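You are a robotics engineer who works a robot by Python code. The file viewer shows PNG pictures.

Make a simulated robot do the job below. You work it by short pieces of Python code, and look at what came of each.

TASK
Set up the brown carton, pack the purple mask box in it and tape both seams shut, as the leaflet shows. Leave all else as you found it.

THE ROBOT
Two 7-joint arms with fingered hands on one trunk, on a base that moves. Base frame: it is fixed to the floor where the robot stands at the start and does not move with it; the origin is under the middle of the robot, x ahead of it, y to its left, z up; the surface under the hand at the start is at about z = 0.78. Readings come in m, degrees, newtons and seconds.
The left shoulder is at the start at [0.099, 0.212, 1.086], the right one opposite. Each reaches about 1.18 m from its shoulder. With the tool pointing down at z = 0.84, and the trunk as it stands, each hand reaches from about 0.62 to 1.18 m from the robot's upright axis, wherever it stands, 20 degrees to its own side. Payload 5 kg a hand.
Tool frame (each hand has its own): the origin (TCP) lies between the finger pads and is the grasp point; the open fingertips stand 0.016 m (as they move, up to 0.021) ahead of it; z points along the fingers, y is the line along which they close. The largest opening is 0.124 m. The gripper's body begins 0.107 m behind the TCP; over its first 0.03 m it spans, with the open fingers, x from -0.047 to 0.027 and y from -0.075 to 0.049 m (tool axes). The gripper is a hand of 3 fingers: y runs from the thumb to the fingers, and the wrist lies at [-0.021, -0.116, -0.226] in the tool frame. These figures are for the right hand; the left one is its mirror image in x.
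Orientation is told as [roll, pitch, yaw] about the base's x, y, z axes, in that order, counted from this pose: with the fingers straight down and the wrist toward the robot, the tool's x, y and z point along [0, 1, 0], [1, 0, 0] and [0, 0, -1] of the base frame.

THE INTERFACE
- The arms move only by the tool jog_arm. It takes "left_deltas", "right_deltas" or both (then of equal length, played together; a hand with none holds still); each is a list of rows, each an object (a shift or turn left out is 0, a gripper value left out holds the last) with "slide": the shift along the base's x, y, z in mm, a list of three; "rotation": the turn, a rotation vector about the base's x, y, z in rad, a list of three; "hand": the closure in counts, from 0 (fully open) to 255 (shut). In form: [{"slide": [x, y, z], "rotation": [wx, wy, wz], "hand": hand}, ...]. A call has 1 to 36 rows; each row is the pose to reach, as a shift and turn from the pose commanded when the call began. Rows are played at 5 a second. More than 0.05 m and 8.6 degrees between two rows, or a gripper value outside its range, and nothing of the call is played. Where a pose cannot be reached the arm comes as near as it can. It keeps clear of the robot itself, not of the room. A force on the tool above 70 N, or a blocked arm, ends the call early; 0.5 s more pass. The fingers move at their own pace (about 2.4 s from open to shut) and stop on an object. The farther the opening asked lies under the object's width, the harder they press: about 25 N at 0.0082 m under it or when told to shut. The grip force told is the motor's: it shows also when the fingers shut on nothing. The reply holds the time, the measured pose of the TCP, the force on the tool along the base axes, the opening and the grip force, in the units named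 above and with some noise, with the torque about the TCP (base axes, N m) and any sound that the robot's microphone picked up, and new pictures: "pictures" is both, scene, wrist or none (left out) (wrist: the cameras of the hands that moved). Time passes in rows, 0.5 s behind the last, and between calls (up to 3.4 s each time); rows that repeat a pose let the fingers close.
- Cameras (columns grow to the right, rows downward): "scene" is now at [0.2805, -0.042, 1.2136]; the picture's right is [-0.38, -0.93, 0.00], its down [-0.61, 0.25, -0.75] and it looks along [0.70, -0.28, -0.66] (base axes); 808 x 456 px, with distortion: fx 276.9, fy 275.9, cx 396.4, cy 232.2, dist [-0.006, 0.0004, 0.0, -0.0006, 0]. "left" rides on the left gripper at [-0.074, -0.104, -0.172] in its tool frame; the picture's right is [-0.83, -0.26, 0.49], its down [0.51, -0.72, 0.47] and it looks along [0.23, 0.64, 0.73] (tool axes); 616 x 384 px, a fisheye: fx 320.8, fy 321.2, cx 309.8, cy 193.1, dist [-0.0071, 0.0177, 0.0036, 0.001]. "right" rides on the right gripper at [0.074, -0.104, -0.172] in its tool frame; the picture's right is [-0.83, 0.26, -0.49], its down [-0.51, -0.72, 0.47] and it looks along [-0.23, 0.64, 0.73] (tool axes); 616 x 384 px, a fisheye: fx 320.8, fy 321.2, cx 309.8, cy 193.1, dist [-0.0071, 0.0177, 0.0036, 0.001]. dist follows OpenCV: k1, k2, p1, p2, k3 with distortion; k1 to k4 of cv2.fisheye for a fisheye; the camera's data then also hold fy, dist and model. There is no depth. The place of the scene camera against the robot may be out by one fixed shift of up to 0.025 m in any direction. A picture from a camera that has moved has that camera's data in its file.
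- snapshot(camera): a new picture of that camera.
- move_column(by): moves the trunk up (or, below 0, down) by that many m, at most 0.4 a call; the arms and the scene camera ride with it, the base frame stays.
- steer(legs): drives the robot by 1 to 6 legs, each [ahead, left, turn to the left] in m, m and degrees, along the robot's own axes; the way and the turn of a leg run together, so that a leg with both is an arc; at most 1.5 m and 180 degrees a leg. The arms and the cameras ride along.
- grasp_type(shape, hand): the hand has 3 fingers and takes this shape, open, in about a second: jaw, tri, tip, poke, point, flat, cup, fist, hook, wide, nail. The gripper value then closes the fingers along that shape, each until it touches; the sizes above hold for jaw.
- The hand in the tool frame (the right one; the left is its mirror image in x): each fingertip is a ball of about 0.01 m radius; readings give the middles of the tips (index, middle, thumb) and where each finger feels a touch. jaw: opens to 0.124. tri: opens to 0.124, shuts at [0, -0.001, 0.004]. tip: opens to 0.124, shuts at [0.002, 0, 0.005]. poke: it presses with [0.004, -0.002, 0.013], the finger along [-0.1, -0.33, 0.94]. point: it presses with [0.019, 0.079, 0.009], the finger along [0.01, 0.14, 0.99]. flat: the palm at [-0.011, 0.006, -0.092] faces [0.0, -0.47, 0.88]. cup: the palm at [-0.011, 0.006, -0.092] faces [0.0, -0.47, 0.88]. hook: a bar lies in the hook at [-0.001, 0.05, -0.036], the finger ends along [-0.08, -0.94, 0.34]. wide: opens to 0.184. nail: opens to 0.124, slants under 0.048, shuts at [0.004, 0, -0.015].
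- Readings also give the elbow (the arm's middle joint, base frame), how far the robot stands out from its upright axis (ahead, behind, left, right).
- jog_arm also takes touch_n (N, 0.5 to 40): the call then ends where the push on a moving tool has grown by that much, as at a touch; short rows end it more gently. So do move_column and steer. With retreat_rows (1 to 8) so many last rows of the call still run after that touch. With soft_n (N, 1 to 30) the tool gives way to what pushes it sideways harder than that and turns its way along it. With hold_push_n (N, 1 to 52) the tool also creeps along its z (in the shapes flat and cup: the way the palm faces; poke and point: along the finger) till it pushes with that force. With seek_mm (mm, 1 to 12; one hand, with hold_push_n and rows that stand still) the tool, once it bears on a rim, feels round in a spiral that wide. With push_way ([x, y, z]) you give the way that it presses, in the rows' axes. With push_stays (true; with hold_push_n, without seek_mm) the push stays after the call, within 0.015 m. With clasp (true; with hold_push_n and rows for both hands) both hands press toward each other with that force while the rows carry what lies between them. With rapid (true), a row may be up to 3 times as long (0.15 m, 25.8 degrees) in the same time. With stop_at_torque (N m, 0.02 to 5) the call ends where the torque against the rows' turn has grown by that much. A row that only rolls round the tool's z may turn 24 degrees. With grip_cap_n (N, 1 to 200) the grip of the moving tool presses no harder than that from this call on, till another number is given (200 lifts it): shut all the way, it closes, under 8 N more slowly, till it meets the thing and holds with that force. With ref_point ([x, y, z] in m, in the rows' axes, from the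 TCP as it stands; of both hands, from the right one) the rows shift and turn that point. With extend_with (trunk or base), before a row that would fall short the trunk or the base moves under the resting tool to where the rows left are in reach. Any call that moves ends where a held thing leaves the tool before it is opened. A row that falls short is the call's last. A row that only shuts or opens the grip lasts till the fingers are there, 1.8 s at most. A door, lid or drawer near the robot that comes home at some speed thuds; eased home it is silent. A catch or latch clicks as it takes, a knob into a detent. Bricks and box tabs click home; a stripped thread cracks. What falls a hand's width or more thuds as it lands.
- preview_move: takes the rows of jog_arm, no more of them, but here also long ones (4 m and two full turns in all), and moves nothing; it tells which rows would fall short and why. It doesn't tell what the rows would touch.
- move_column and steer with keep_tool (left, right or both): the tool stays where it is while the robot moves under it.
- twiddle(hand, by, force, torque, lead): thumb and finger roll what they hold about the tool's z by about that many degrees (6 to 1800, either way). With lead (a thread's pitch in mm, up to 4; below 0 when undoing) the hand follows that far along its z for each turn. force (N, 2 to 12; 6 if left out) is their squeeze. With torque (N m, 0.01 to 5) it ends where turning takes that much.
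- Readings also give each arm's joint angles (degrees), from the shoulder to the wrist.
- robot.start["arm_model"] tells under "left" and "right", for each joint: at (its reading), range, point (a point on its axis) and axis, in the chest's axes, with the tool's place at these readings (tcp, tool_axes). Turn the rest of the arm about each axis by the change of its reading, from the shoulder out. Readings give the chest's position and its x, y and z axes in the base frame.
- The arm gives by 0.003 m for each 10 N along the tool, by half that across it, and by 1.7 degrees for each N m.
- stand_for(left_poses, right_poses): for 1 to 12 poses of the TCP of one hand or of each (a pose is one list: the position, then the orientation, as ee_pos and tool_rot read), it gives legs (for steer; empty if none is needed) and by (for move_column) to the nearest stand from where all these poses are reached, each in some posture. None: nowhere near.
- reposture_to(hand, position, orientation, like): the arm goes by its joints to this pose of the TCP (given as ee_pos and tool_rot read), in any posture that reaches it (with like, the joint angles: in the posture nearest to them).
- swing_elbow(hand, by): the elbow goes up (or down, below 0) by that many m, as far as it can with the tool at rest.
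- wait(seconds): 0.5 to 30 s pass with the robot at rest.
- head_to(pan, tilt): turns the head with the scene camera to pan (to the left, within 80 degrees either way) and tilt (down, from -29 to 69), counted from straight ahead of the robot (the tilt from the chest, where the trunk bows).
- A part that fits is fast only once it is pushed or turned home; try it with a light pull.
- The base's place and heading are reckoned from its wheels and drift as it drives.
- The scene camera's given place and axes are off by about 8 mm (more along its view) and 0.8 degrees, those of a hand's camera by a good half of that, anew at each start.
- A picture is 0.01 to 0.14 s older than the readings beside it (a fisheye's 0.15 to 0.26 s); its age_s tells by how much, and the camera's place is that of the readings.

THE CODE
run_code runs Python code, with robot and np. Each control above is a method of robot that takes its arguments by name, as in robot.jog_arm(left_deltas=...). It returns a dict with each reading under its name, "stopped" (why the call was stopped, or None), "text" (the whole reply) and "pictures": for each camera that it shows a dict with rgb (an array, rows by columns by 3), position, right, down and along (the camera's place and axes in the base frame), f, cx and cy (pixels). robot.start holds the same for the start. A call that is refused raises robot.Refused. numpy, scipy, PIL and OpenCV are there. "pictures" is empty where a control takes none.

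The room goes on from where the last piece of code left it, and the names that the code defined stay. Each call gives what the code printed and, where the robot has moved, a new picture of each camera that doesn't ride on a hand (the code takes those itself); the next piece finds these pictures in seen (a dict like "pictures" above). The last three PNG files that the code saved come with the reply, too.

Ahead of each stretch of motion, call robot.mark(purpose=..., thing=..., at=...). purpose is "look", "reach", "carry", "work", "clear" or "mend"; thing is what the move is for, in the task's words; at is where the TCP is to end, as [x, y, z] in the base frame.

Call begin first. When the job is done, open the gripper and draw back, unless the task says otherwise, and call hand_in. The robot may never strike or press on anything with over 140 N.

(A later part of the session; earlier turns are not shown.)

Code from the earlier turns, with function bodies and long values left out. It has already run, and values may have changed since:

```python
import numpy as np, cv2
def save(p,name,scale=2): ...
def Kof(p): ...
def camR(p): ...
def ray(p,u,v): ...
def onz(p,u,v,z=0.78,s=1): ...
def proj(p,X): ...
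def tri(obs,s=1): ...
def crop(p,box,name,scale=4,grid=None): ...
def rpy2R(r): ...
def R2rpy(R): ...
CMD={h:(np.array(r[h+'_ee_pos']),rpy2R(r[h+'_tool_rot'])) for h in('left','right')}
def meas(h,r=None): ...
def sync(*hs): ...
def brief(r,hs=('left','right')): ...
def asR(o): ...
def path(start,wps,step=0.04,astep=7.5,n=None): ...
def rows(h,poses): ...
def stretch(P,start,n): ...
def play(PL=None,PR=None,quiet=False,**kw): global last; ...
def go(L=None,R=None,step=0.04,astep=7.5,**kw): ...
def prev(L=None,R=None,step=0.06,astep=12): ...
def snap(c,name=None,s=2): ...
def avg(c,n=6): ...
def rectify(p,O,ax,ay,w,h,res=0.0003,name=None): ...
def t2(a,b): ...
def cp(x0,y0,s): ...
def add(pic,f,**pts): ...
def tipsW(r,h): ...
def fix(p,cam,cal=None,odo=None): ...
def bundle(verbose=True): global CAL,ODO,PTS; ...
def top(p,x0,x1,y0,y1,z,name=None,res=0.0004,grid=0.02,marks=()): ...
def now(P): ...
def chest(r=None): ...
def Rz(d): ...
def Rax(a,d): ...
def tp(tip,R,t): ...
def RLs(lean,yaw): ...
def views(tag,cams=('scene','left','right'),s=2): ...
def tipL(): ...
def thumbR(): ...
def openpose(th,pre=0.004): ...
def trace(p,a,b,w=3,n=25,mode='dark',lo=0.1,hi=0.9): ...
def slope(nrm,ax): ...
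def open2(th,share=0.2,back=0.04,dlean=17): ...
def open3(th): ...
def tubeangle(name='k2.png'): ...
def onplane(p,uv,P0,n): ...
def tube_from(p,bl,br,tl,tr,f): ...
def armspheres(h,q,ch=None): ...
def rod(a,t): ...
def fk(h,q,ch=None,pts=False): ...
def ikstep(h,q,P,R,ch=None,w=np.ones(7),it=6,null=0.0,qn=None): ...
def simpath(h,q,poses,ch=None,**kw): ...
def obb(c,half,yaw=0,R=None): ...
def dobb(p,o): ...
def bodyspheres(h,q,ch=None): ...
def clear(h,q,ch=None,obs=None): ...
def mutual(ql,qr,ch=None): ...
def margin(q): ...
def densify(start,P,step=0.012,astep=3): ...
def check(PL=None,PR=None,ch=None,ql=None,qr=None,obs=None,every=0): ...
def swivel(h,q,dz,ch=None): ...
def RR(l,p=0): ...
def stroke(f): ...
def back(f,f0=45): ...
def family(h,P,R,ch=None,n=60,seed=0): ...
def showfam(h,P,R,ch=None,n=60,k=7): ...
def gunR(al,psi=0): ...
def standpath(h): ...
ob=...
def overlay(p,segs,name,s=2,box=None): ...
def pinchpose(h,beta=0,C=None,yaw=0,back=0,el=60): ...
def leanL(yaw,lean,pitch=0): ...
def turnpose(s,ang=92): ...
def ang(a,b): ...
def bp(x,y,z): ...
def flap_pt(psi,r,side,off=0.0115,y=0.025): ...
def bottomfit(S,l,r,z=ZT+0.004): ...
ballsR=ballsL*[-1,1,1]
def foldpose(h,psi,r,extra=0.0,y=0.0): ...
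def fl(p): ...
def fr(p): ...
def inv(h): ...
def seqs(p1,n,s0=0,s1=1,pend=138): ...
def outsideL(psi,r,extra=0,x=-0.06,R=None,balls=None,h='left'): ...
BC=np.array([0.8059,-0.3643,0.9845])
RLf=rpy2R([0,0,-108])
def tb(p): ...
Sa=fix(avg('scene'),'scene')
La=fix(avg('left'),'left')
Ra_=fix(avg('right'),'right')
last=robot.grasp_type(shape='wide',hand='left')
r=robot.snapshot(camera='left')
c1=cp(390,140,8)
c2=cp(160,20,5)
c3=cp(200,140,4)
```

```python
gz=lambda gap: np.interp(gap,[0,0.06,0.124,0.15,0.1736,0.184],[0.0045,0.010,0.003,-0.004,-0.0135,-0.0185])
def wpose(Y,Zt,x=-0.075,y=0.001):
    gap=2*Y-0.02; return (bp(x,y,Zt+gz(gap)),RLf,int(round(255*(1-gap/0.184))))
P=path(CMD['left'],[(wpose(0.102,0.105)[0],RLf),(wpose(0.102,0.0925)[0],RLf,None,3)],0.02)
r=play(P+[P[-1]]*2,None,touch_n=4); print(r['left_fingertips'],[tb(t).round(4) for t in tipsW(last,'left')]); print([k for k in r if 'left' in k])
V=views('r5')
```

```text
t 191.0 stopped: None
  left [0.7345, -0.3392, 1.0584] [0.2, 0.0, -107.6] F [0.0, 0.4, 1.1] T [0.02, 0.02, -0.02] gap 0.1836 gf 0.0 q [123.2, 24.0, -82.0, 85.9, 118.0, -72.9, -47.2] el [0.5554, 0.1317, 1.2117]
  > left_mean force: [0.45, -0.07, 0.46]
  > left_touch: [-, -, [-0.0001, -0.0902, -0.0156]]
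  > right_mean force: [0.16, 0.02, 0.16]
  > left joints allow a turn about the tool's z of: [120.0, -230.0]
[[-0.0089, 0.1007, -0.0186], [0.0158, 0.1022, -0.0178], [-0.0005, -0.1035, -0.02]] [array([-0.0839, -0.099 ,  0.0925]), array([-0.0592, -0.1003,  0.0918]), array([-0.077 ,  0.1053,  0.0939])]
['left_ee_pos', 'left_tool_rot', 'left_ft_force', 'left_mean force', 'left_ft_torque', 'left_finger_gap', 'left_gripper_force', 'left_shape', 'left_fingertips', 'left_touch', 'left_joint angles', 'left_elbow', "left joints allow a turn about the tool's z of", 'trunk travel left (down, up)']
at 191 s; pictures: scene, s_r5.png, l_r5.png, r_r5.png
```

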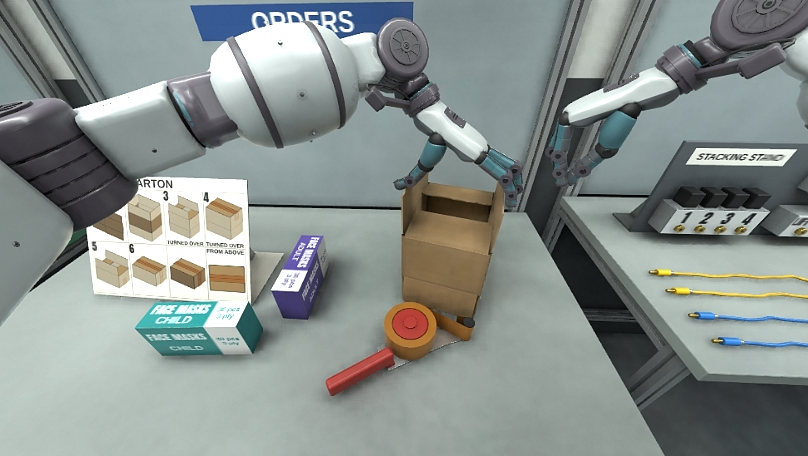

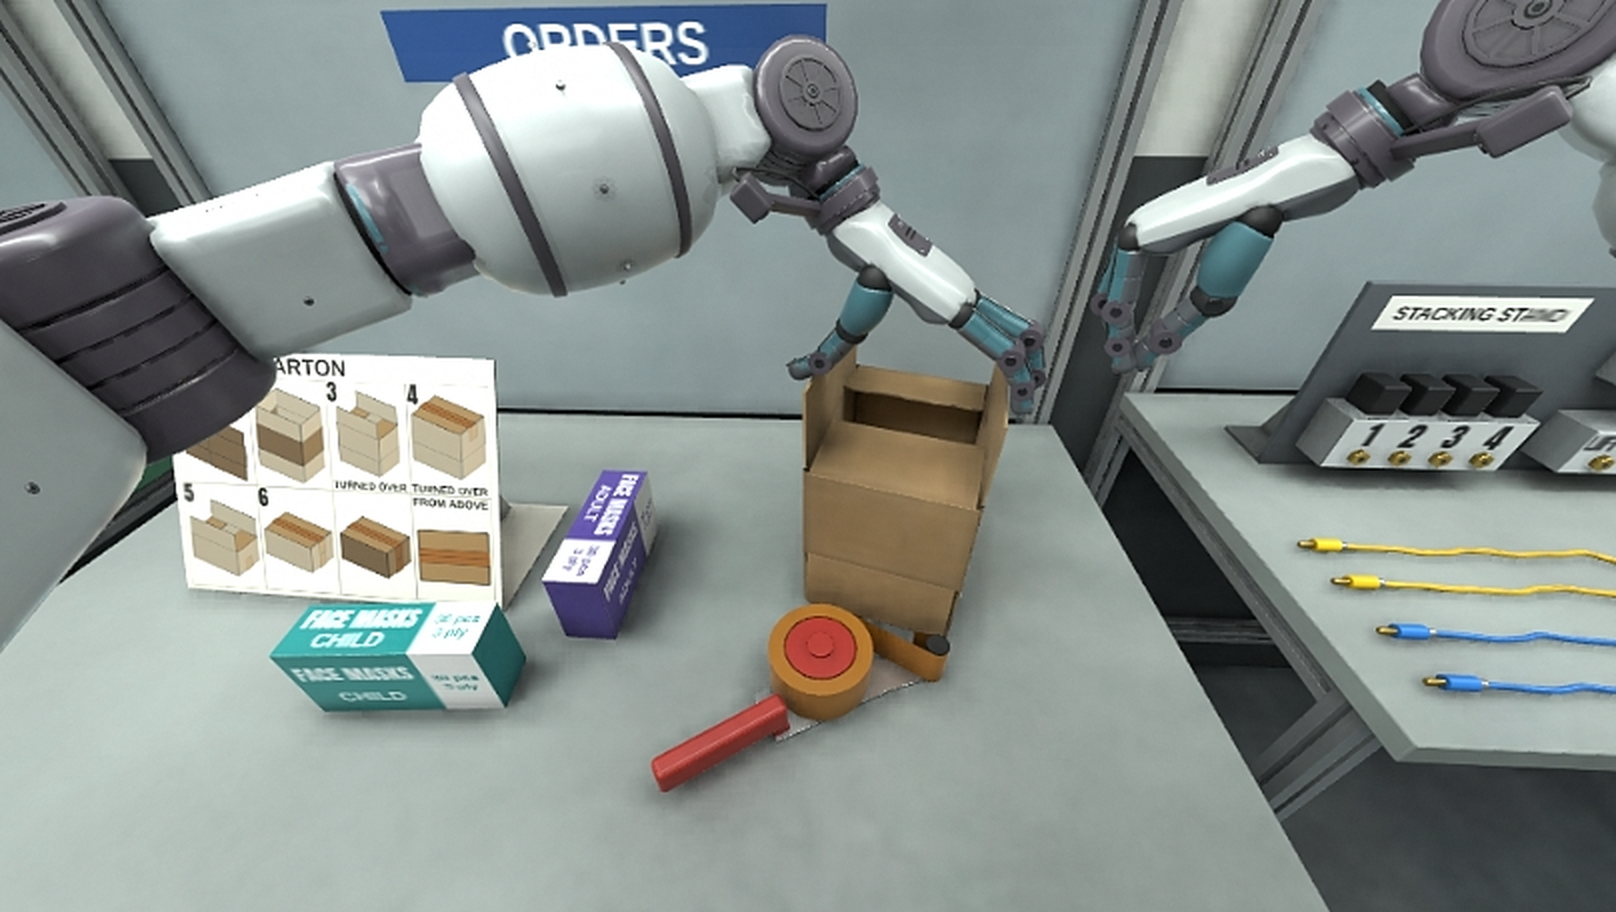

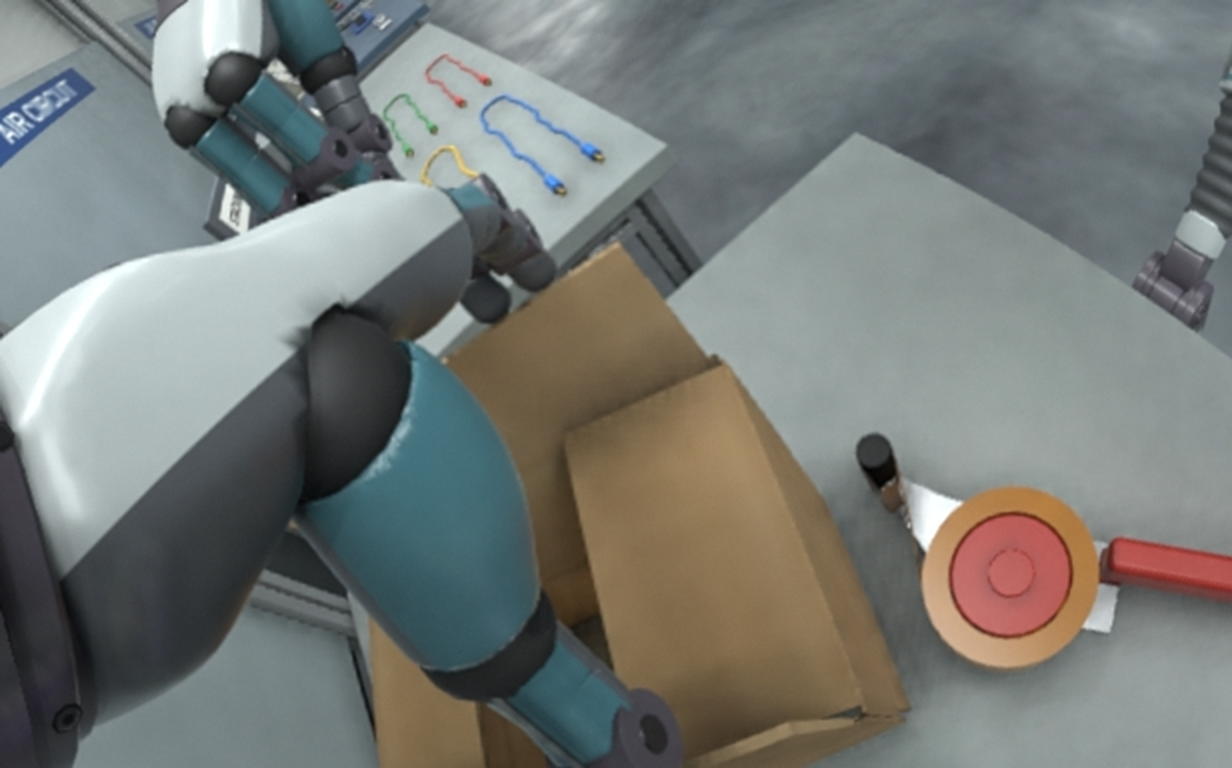

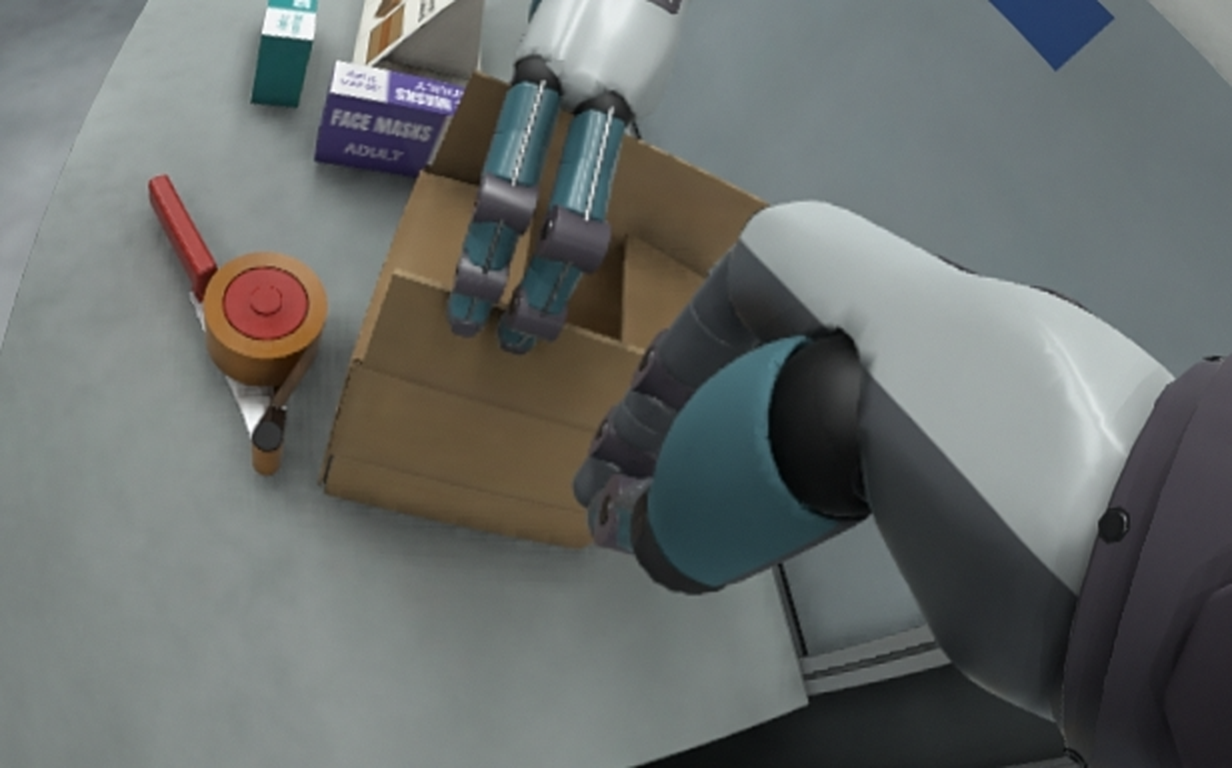

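```python
robot.mark(purpose="work",thing="brown carton's long bottom flaps",at=[float(x) for x in wpose(0.02,0.0145)[0]])
Ys=[0.099,0.096,0.092,0.088,0.083,0.078,0.073,0.068,0.063]
Zs=np.interp(Ys,[0.063,0.075,0.090,0.102],[0.0775,0.082,0.0875,0.0915])
P=[wpose(y,z) for y,z in zip(Ys,Zs)]
r=play(P+[P[-1]]*2,None,touch_n=10); print(r['left_fingertips'],[tb(t).round(4) for t in tipsW(last,'left')])
V=views('r6')
```

```text
t 193.7 stopped: None
  left [0.7341, -0.3402, 1.0667] [0.2, -0.1, -107.6] F [0.1, 0.1, 1.5] T [-0.01, 0.05, 0.02] gap 0.1709 gf 5.0 q [123.5, 23.9, -81.4, 85.6, 118.3, -73.6, -47.0] el [0.5568, 0.1312, 1.2133]
  > left_mean force: [0.04, -0.2, 1.86]
  > left_touch: [[-0.0081, 0.0862, -0.0059], [0.0167, 0.0857, -0.0063], [-0.0013, -0.0837, -0.0067]]
  > right_mean force: [-0.17, -0.04, 0.46]
  > left joints allow a turn about the tool's z of: [120.0, -230.0]
[[-0.0087, 0.0933, -0.0127], [0.0159, 0.0941, -0.0111], [-0.0014, -0.0935, -0.012]] [array([-0.0838, -0.0926,  0.095 ]), array([-0.0592, -0.0932,  0.0935]), array([-0.0778,  0.0942,  0.094 ])]
at 194 s; pictures: scene, s_r6.png, l_r6.png, r_r6.png
```

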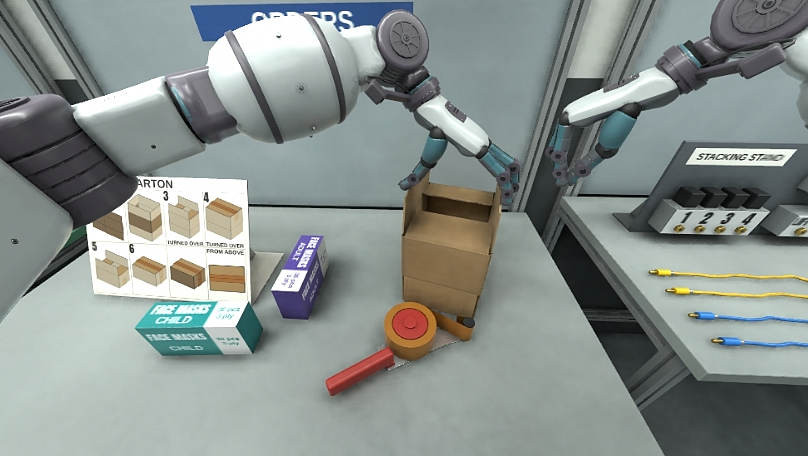

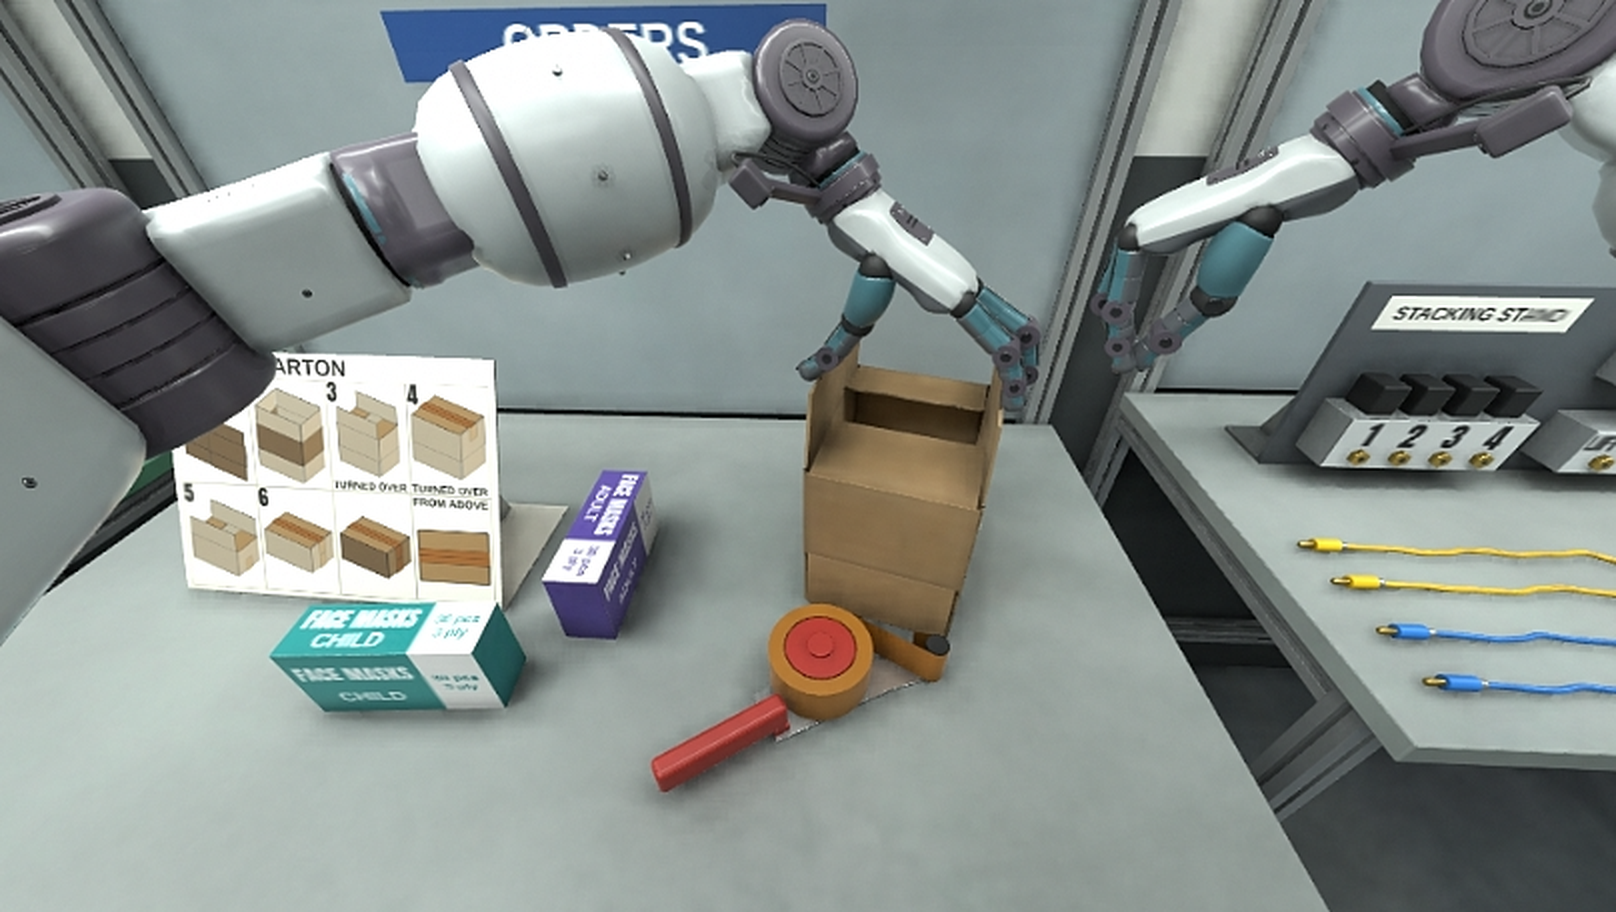

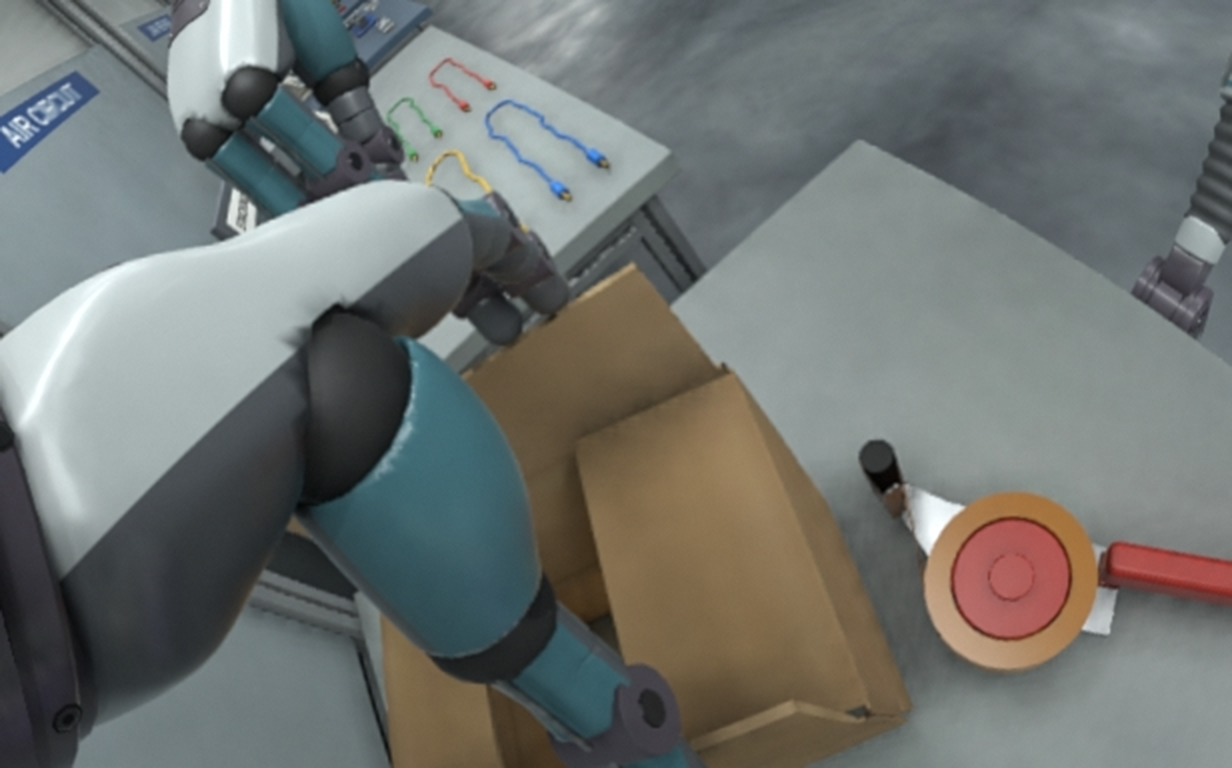

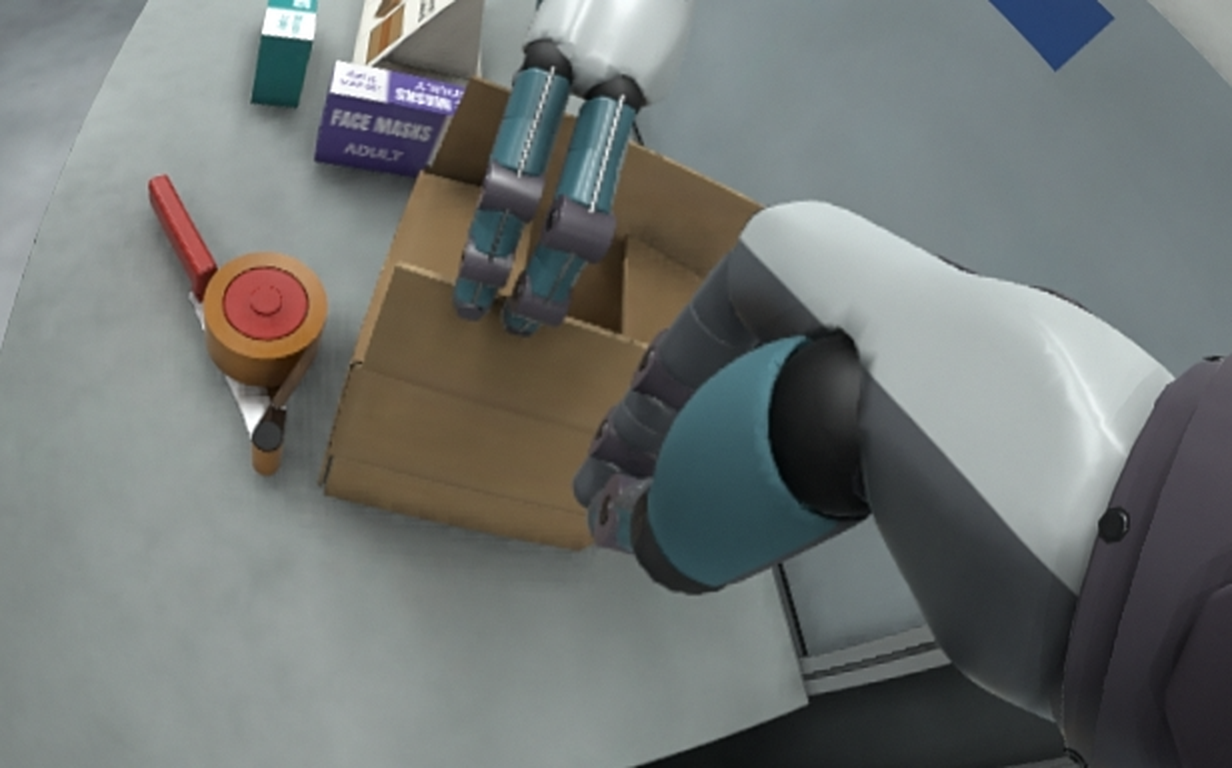

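```python
last=robot.wait(seconds=0.5); brief(last,('left',)); print(last['left_fingertips'])
Sa=fix(avg('scene'),'scene'); La=fix(avg('left'),'left')
crop(Sa,(390,140,530,270),'c1.png',8,10); crop(La,(220,120,480,384),'c3.png',4,10)
```

```text
t 194.2 stopped: None
  left [0.734, -0.3402, 1.0667] [0.2, -0.1, -107.6] F [-0.2, -0.7, 2.4] T [-0.02, 0.0, 0.0] gap 0.1703 gf 4.6 q [123.5, 23.9, -81.4, 85.6, 118.3, -73.5, -47.0] el [0.5567, 0.1327, 1.2173]
  > left_mean force: [-0.19, -0.54, 1.69]
  > left_touch: [[-0.0079, 0.0862, -0.006], [0.0159, 0.0859, -0.0057], [-0.0017, -0.0837, -0.0065]]
  > right_mean force: [0.02, -0.02, 0.14]
[[-0.0077, 0.0918, -0.0122], [0.0159, 0.0941, -0.0111], [-0.0014, -0.0935, -0.012]]
at 194 s; pictures: scene, c1.png, c3.png
```

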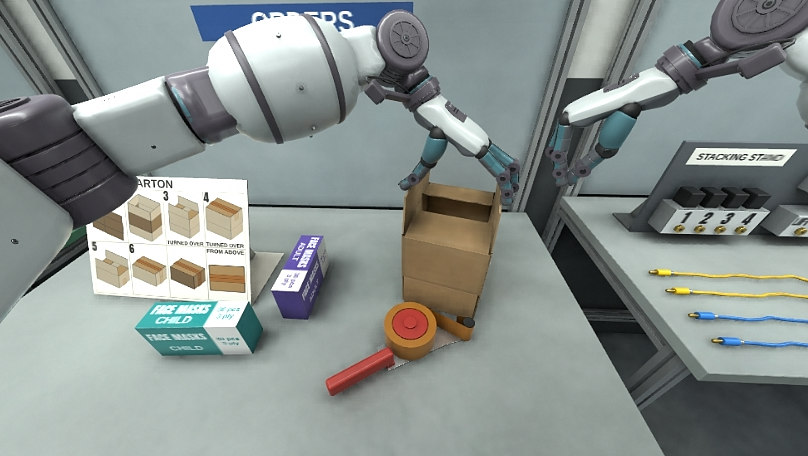

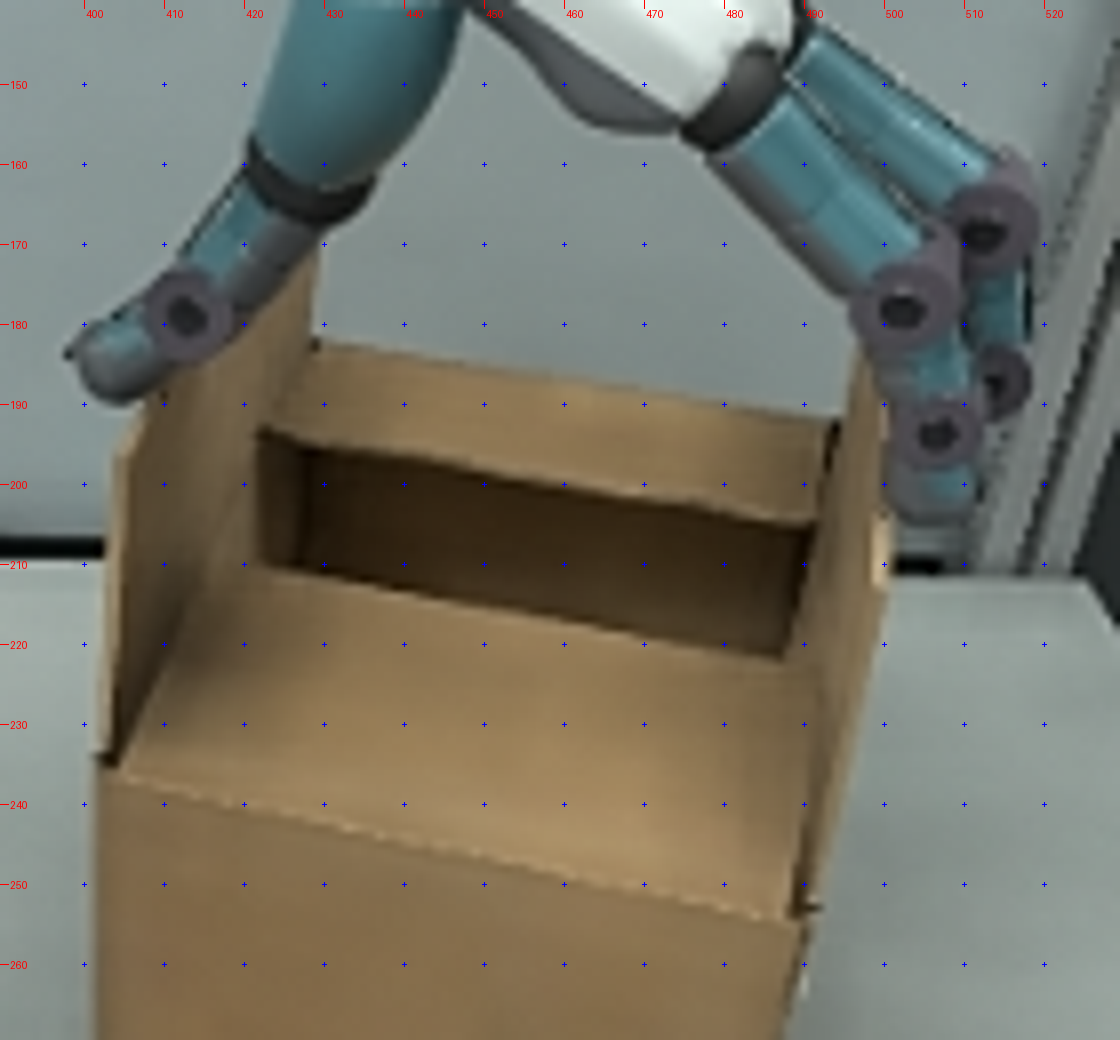

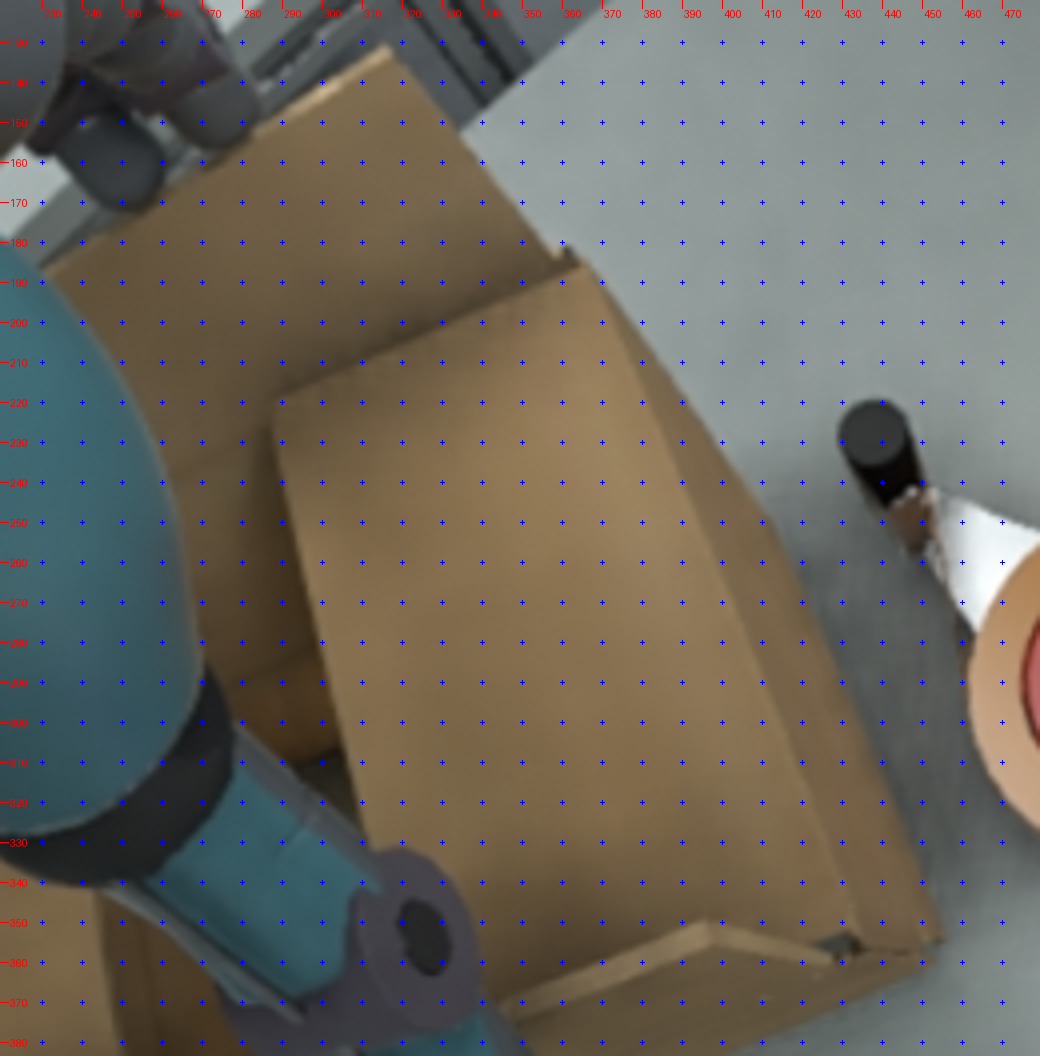

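```python
p0=CMD['left'][0].copy()
P=[(p0+[0,0,-0.003*k],RLf,150) for k in range(1,6)]
r=play(P+[P[-1]]*3,None,touch_n=10); print(r['left_fingertips'],[tb(t).round(4) for t in tipsW(last,'left')])
V=views('r7',('scene','left'))
```

```text
t 196.3 stopped: stopped in row 8 (left hand): the force on the tool changed by as much as was asked; the commanded pose now lies on the row's line, as far along as the tool got
  left [0.7357, -0.34, 1.0559] [0.5, 1.7, -107.5] F [-0.4, 0.5, 4.2] T [0.33, -0.08, -0.01] gap 0.1697 gf 5.1 q [124.4, 23.7, -83.4, 85.9, 117.7, -72.9, -46.9] el [0.5594, 0.1308, 1.2186]
  > left_mean force: [-0.2, -0.33, 11.19]
  > left_touch: [[-0.0095, 0.0839, -0.0144], [0.0159, 0.0838, -0.0095], [-0.0002, -0.0788, -0.0131]]
  > right_mean force: [0.24, 0.23, 0.17]
  > left joints allow a turn about the tool's z of: [120.0, -230.0]
  > stopped in row 8 (left hand): the force on the tool changed by as much as was asked; the commanded pose now lies on the row's line, as far along as the tool got
[[-0.0082, 0.0933, -0.0117], [0.0164, 0.0933, -0.0109], [-0.001, -0.0943, -0.012]] [array([-0.0818, -0.0923,  0.0803]), array([-0.0572, -0.092 ,  0.0797]), array([-0.0762,  0.0953,  0.0862])]
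at 196 s; pictures: scene, s_r7.png, l_r7.png
```

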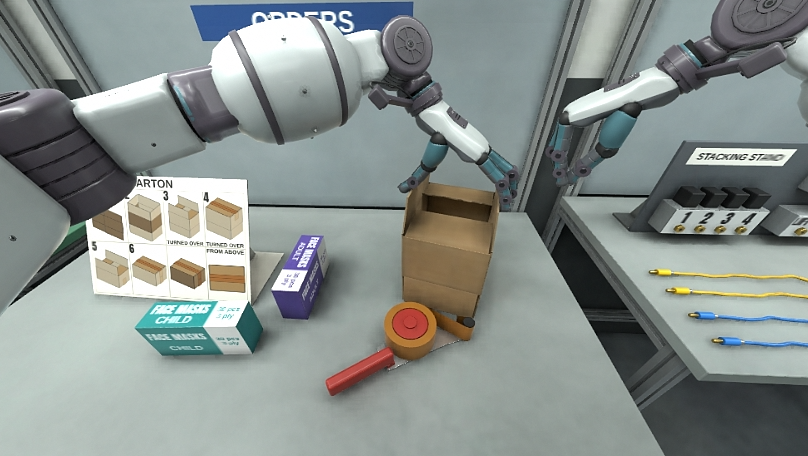

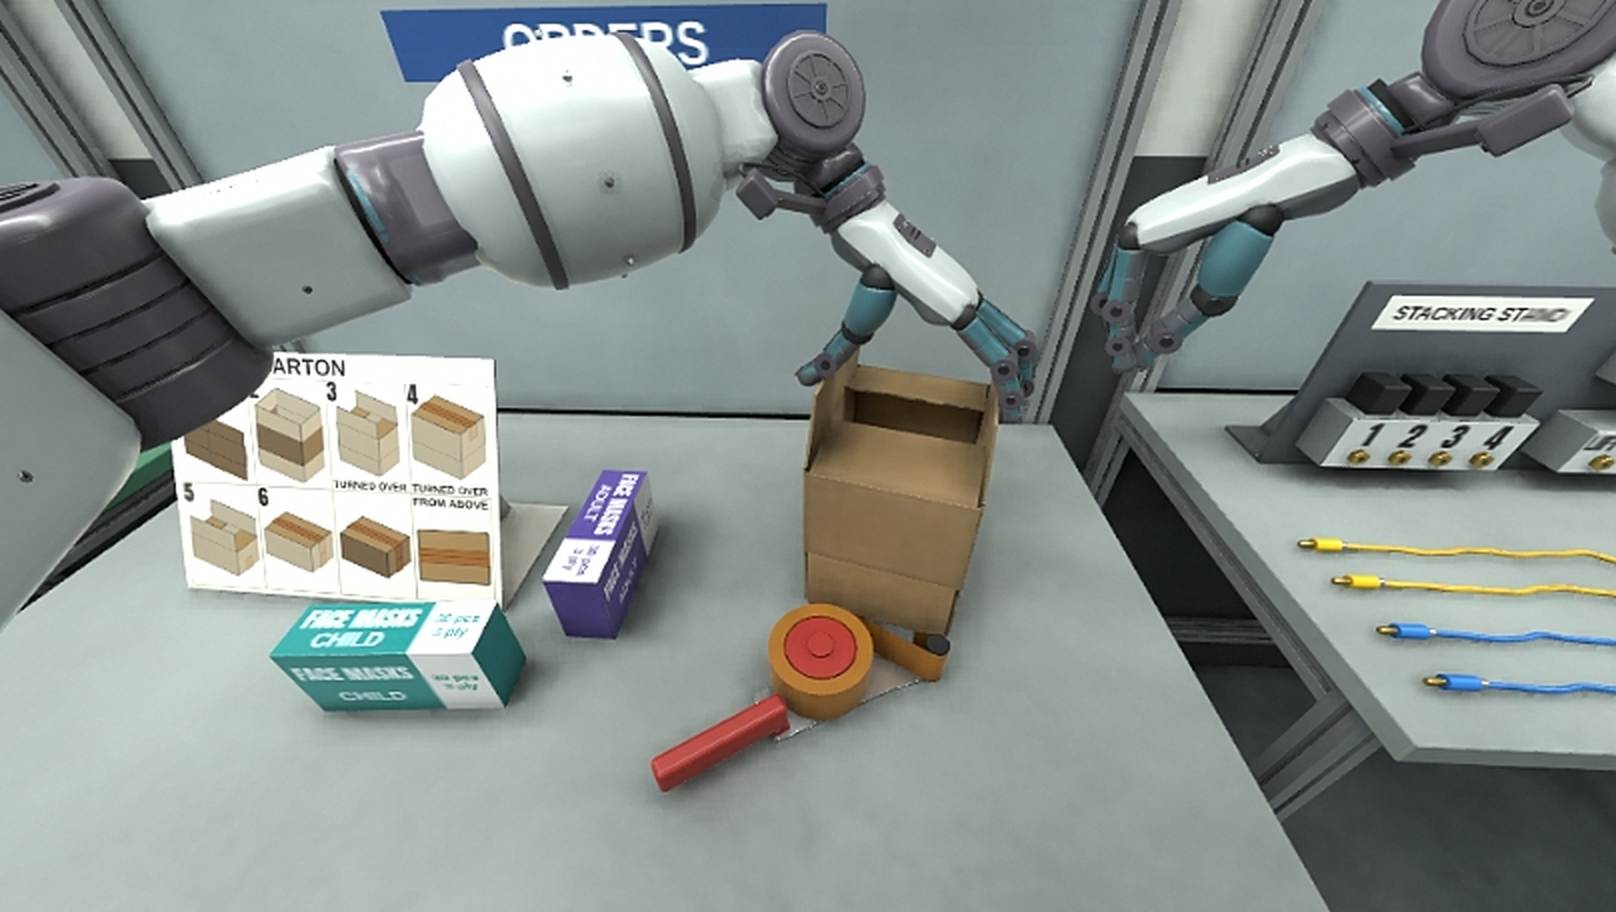

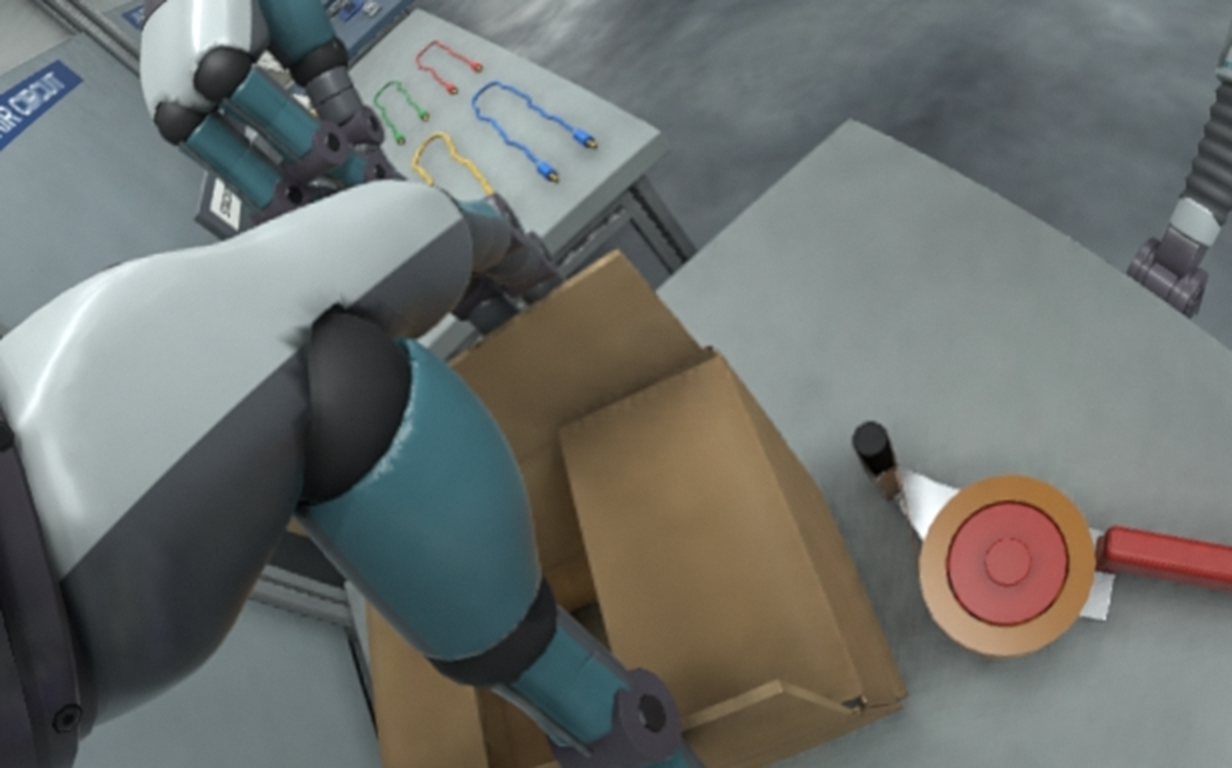

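```python
print(ballsR, rpy2R([0,-35,72])[:,2])
def RRlean(l): return rpy2R([0,-l,72])
thW=np.array([[0,-0.028,0.008]])
def Lfold(psi,extra=0,x=-0.015,r=0.057):
    a=np.radians(psi); t=bp(x,0.085-r*np.sin(a)+(0.0115+extra)*np.cos(a),0.003+r*np.cos(a)+(0.0115+extra)*np.sin(a))
    return (t-RLf@thW[0],RLf,None)
def Rfold(psi,extra=0,x=-0.095,r=0.06):
    return outsideL(psi,r,extra,x,RRlean(np.interp(psi,[0,90],[35,20])),ballsR,'right')
p0=CMD['left'][0].copy(); s=Lfold(-3,0.005)[0]; up=s.copy(); up[2]=BC[2]+0.12
PL=[(p0+[0,0,0.002],RLf,0),(p0+[0,0,0.012],RLf,0),(p0+[0,0,0.03],RLf,0),(p0+[0,0,0.047],RLf,205)]
PL+=path(PL[-1][:2],[(up,RLf,205,9),(s,RLf,205,3)])
sr=Rfold(-3,0.008); sr0=Rfold(-3,0.05)
PR=path(CMD['right'],[(sr0[0]+[0,0,0.01],sr0[1],None,12),(sr[0],sr[1],None,4)])
print(len(PL),len(PR),tb(s),tb(sr[0]))
o=check(PL,PR,obs=ob)
psR=[0,8,16,24,32,42,52,62,72,80,86,88,88,88,88,88,88,88]
psL=[0,8,16,24,30,32,32,32,34,40,48,56,64,72,80,85,88,90]
FL=[Lfold(a) for a in psL]; FR=[Rfold(a) for a in psR]
o2=check(FL,FR,ql=o['left'][-1],qr=o['right'][-1],obs=ob)
```

```text
[[ 0.008  0.01   0.005]
 [-0.016  0.01   0.005]
 [-0.    -0.011  0.004]] [ 0.1772  0.5455 -0.8192]
16 16 [-0.015   0.0765  0.0671] [-0.095  -0.1177  0.0613]
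left n 16 err 0.0000@12 clear 0.182 f21-leaf@15 margin (32, 6) @ 12 qend [123.  23. -82.  72. 120. -80. -59.] elbow [0.56 0.12 1.21]
right n 16 err 0.0000@0 clear 0.291 palm2-roll@15 margin (19, 5) @ 11 qend [ 95.  74. -63. 113. 140. -42. -60.] elbow [ 0.26 -0.9   1.13]
mutual 0.095 palm2 palm2
left n 18 err 0.0000@1 clear 0.186 f21-leaf@0 margin (36, 6) @ 0 qend [120.  18. -84.  74. 118. -73. -55.] elbow [0.57 0.09 1.19]
right n 18 err 0.0000@9 clear 0.248 palm2-roll@14 margin (25, 5) @ 0 qend [108.  61. -75. 112. 113. -44. -33.] elbow [ 0.36 -0.85  1.14]
mutual 0.021 palm2 palm2
at 196 s; pictures: none, as the robot has not moved
```

```python
robot.mark(purpose="mend",thing="brown carton's long bottom flaps",at=[float(x) for x in s])
r=play(PL[:13],PR[:13]); print(r['left_fingertips'],[tb(t).round(4) for t in tipsW(last,'left')])
if not r['stopped'] and r['left_finger_gap']<0.06:
    r=play(PL[13:],PR[13:]); print(r['left_fingertips'],[tb(t).round(4) for t in tipsW(last,'left')],[tb(t).round(4) for t in tipsW(last,'right')])
V=views('r8')
```

```text
t 200.0 stopped: None
  left [0.8144, -0.287, 1.1048] [-0.3, -0.7, -107.9] F [-0.3, -0.3, -0.2] T [-0.02, 0.01, -0.03] gap 0.0936 gf 0.0 q [125.5, 21.9, -79.9, 69.8, 122.2, -82.7, -57.8] el [0.5561, 0.1164, 1.2323]
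  right [0.6694, -0.4744, 1.0508] [0.4, -35.3, 71.8] F [-0.2, 0.3, -0.7] T [0.05, -0.02, 0.01] gap 0.0 gf 24.5 q [91.9, 76.5, -59.4, 112.1, 143.4, -44.3, -62.9] el [0.2369, -0.9107, 1.1368]
  > left joints allow a turn about the tool's z of: [90.0, -240.0]
  > right joints allow a turn about the tool's z of: [30.0, -150.0]
[[-0.0079, 0.0266, 0.0055], [0.0151, 0.027, 0.0051], [-0.0001, -0.0831, -0.0039]] [array([-0.0237,  0.0495,  0.1152]), array([-0.0007,  0.0491,  0.1155]), array([-0.016 ,  0.1593,  0.1232])]
at 202 s; pictures: scene, s_r8.png, l_r8.png, r_r8.png
```

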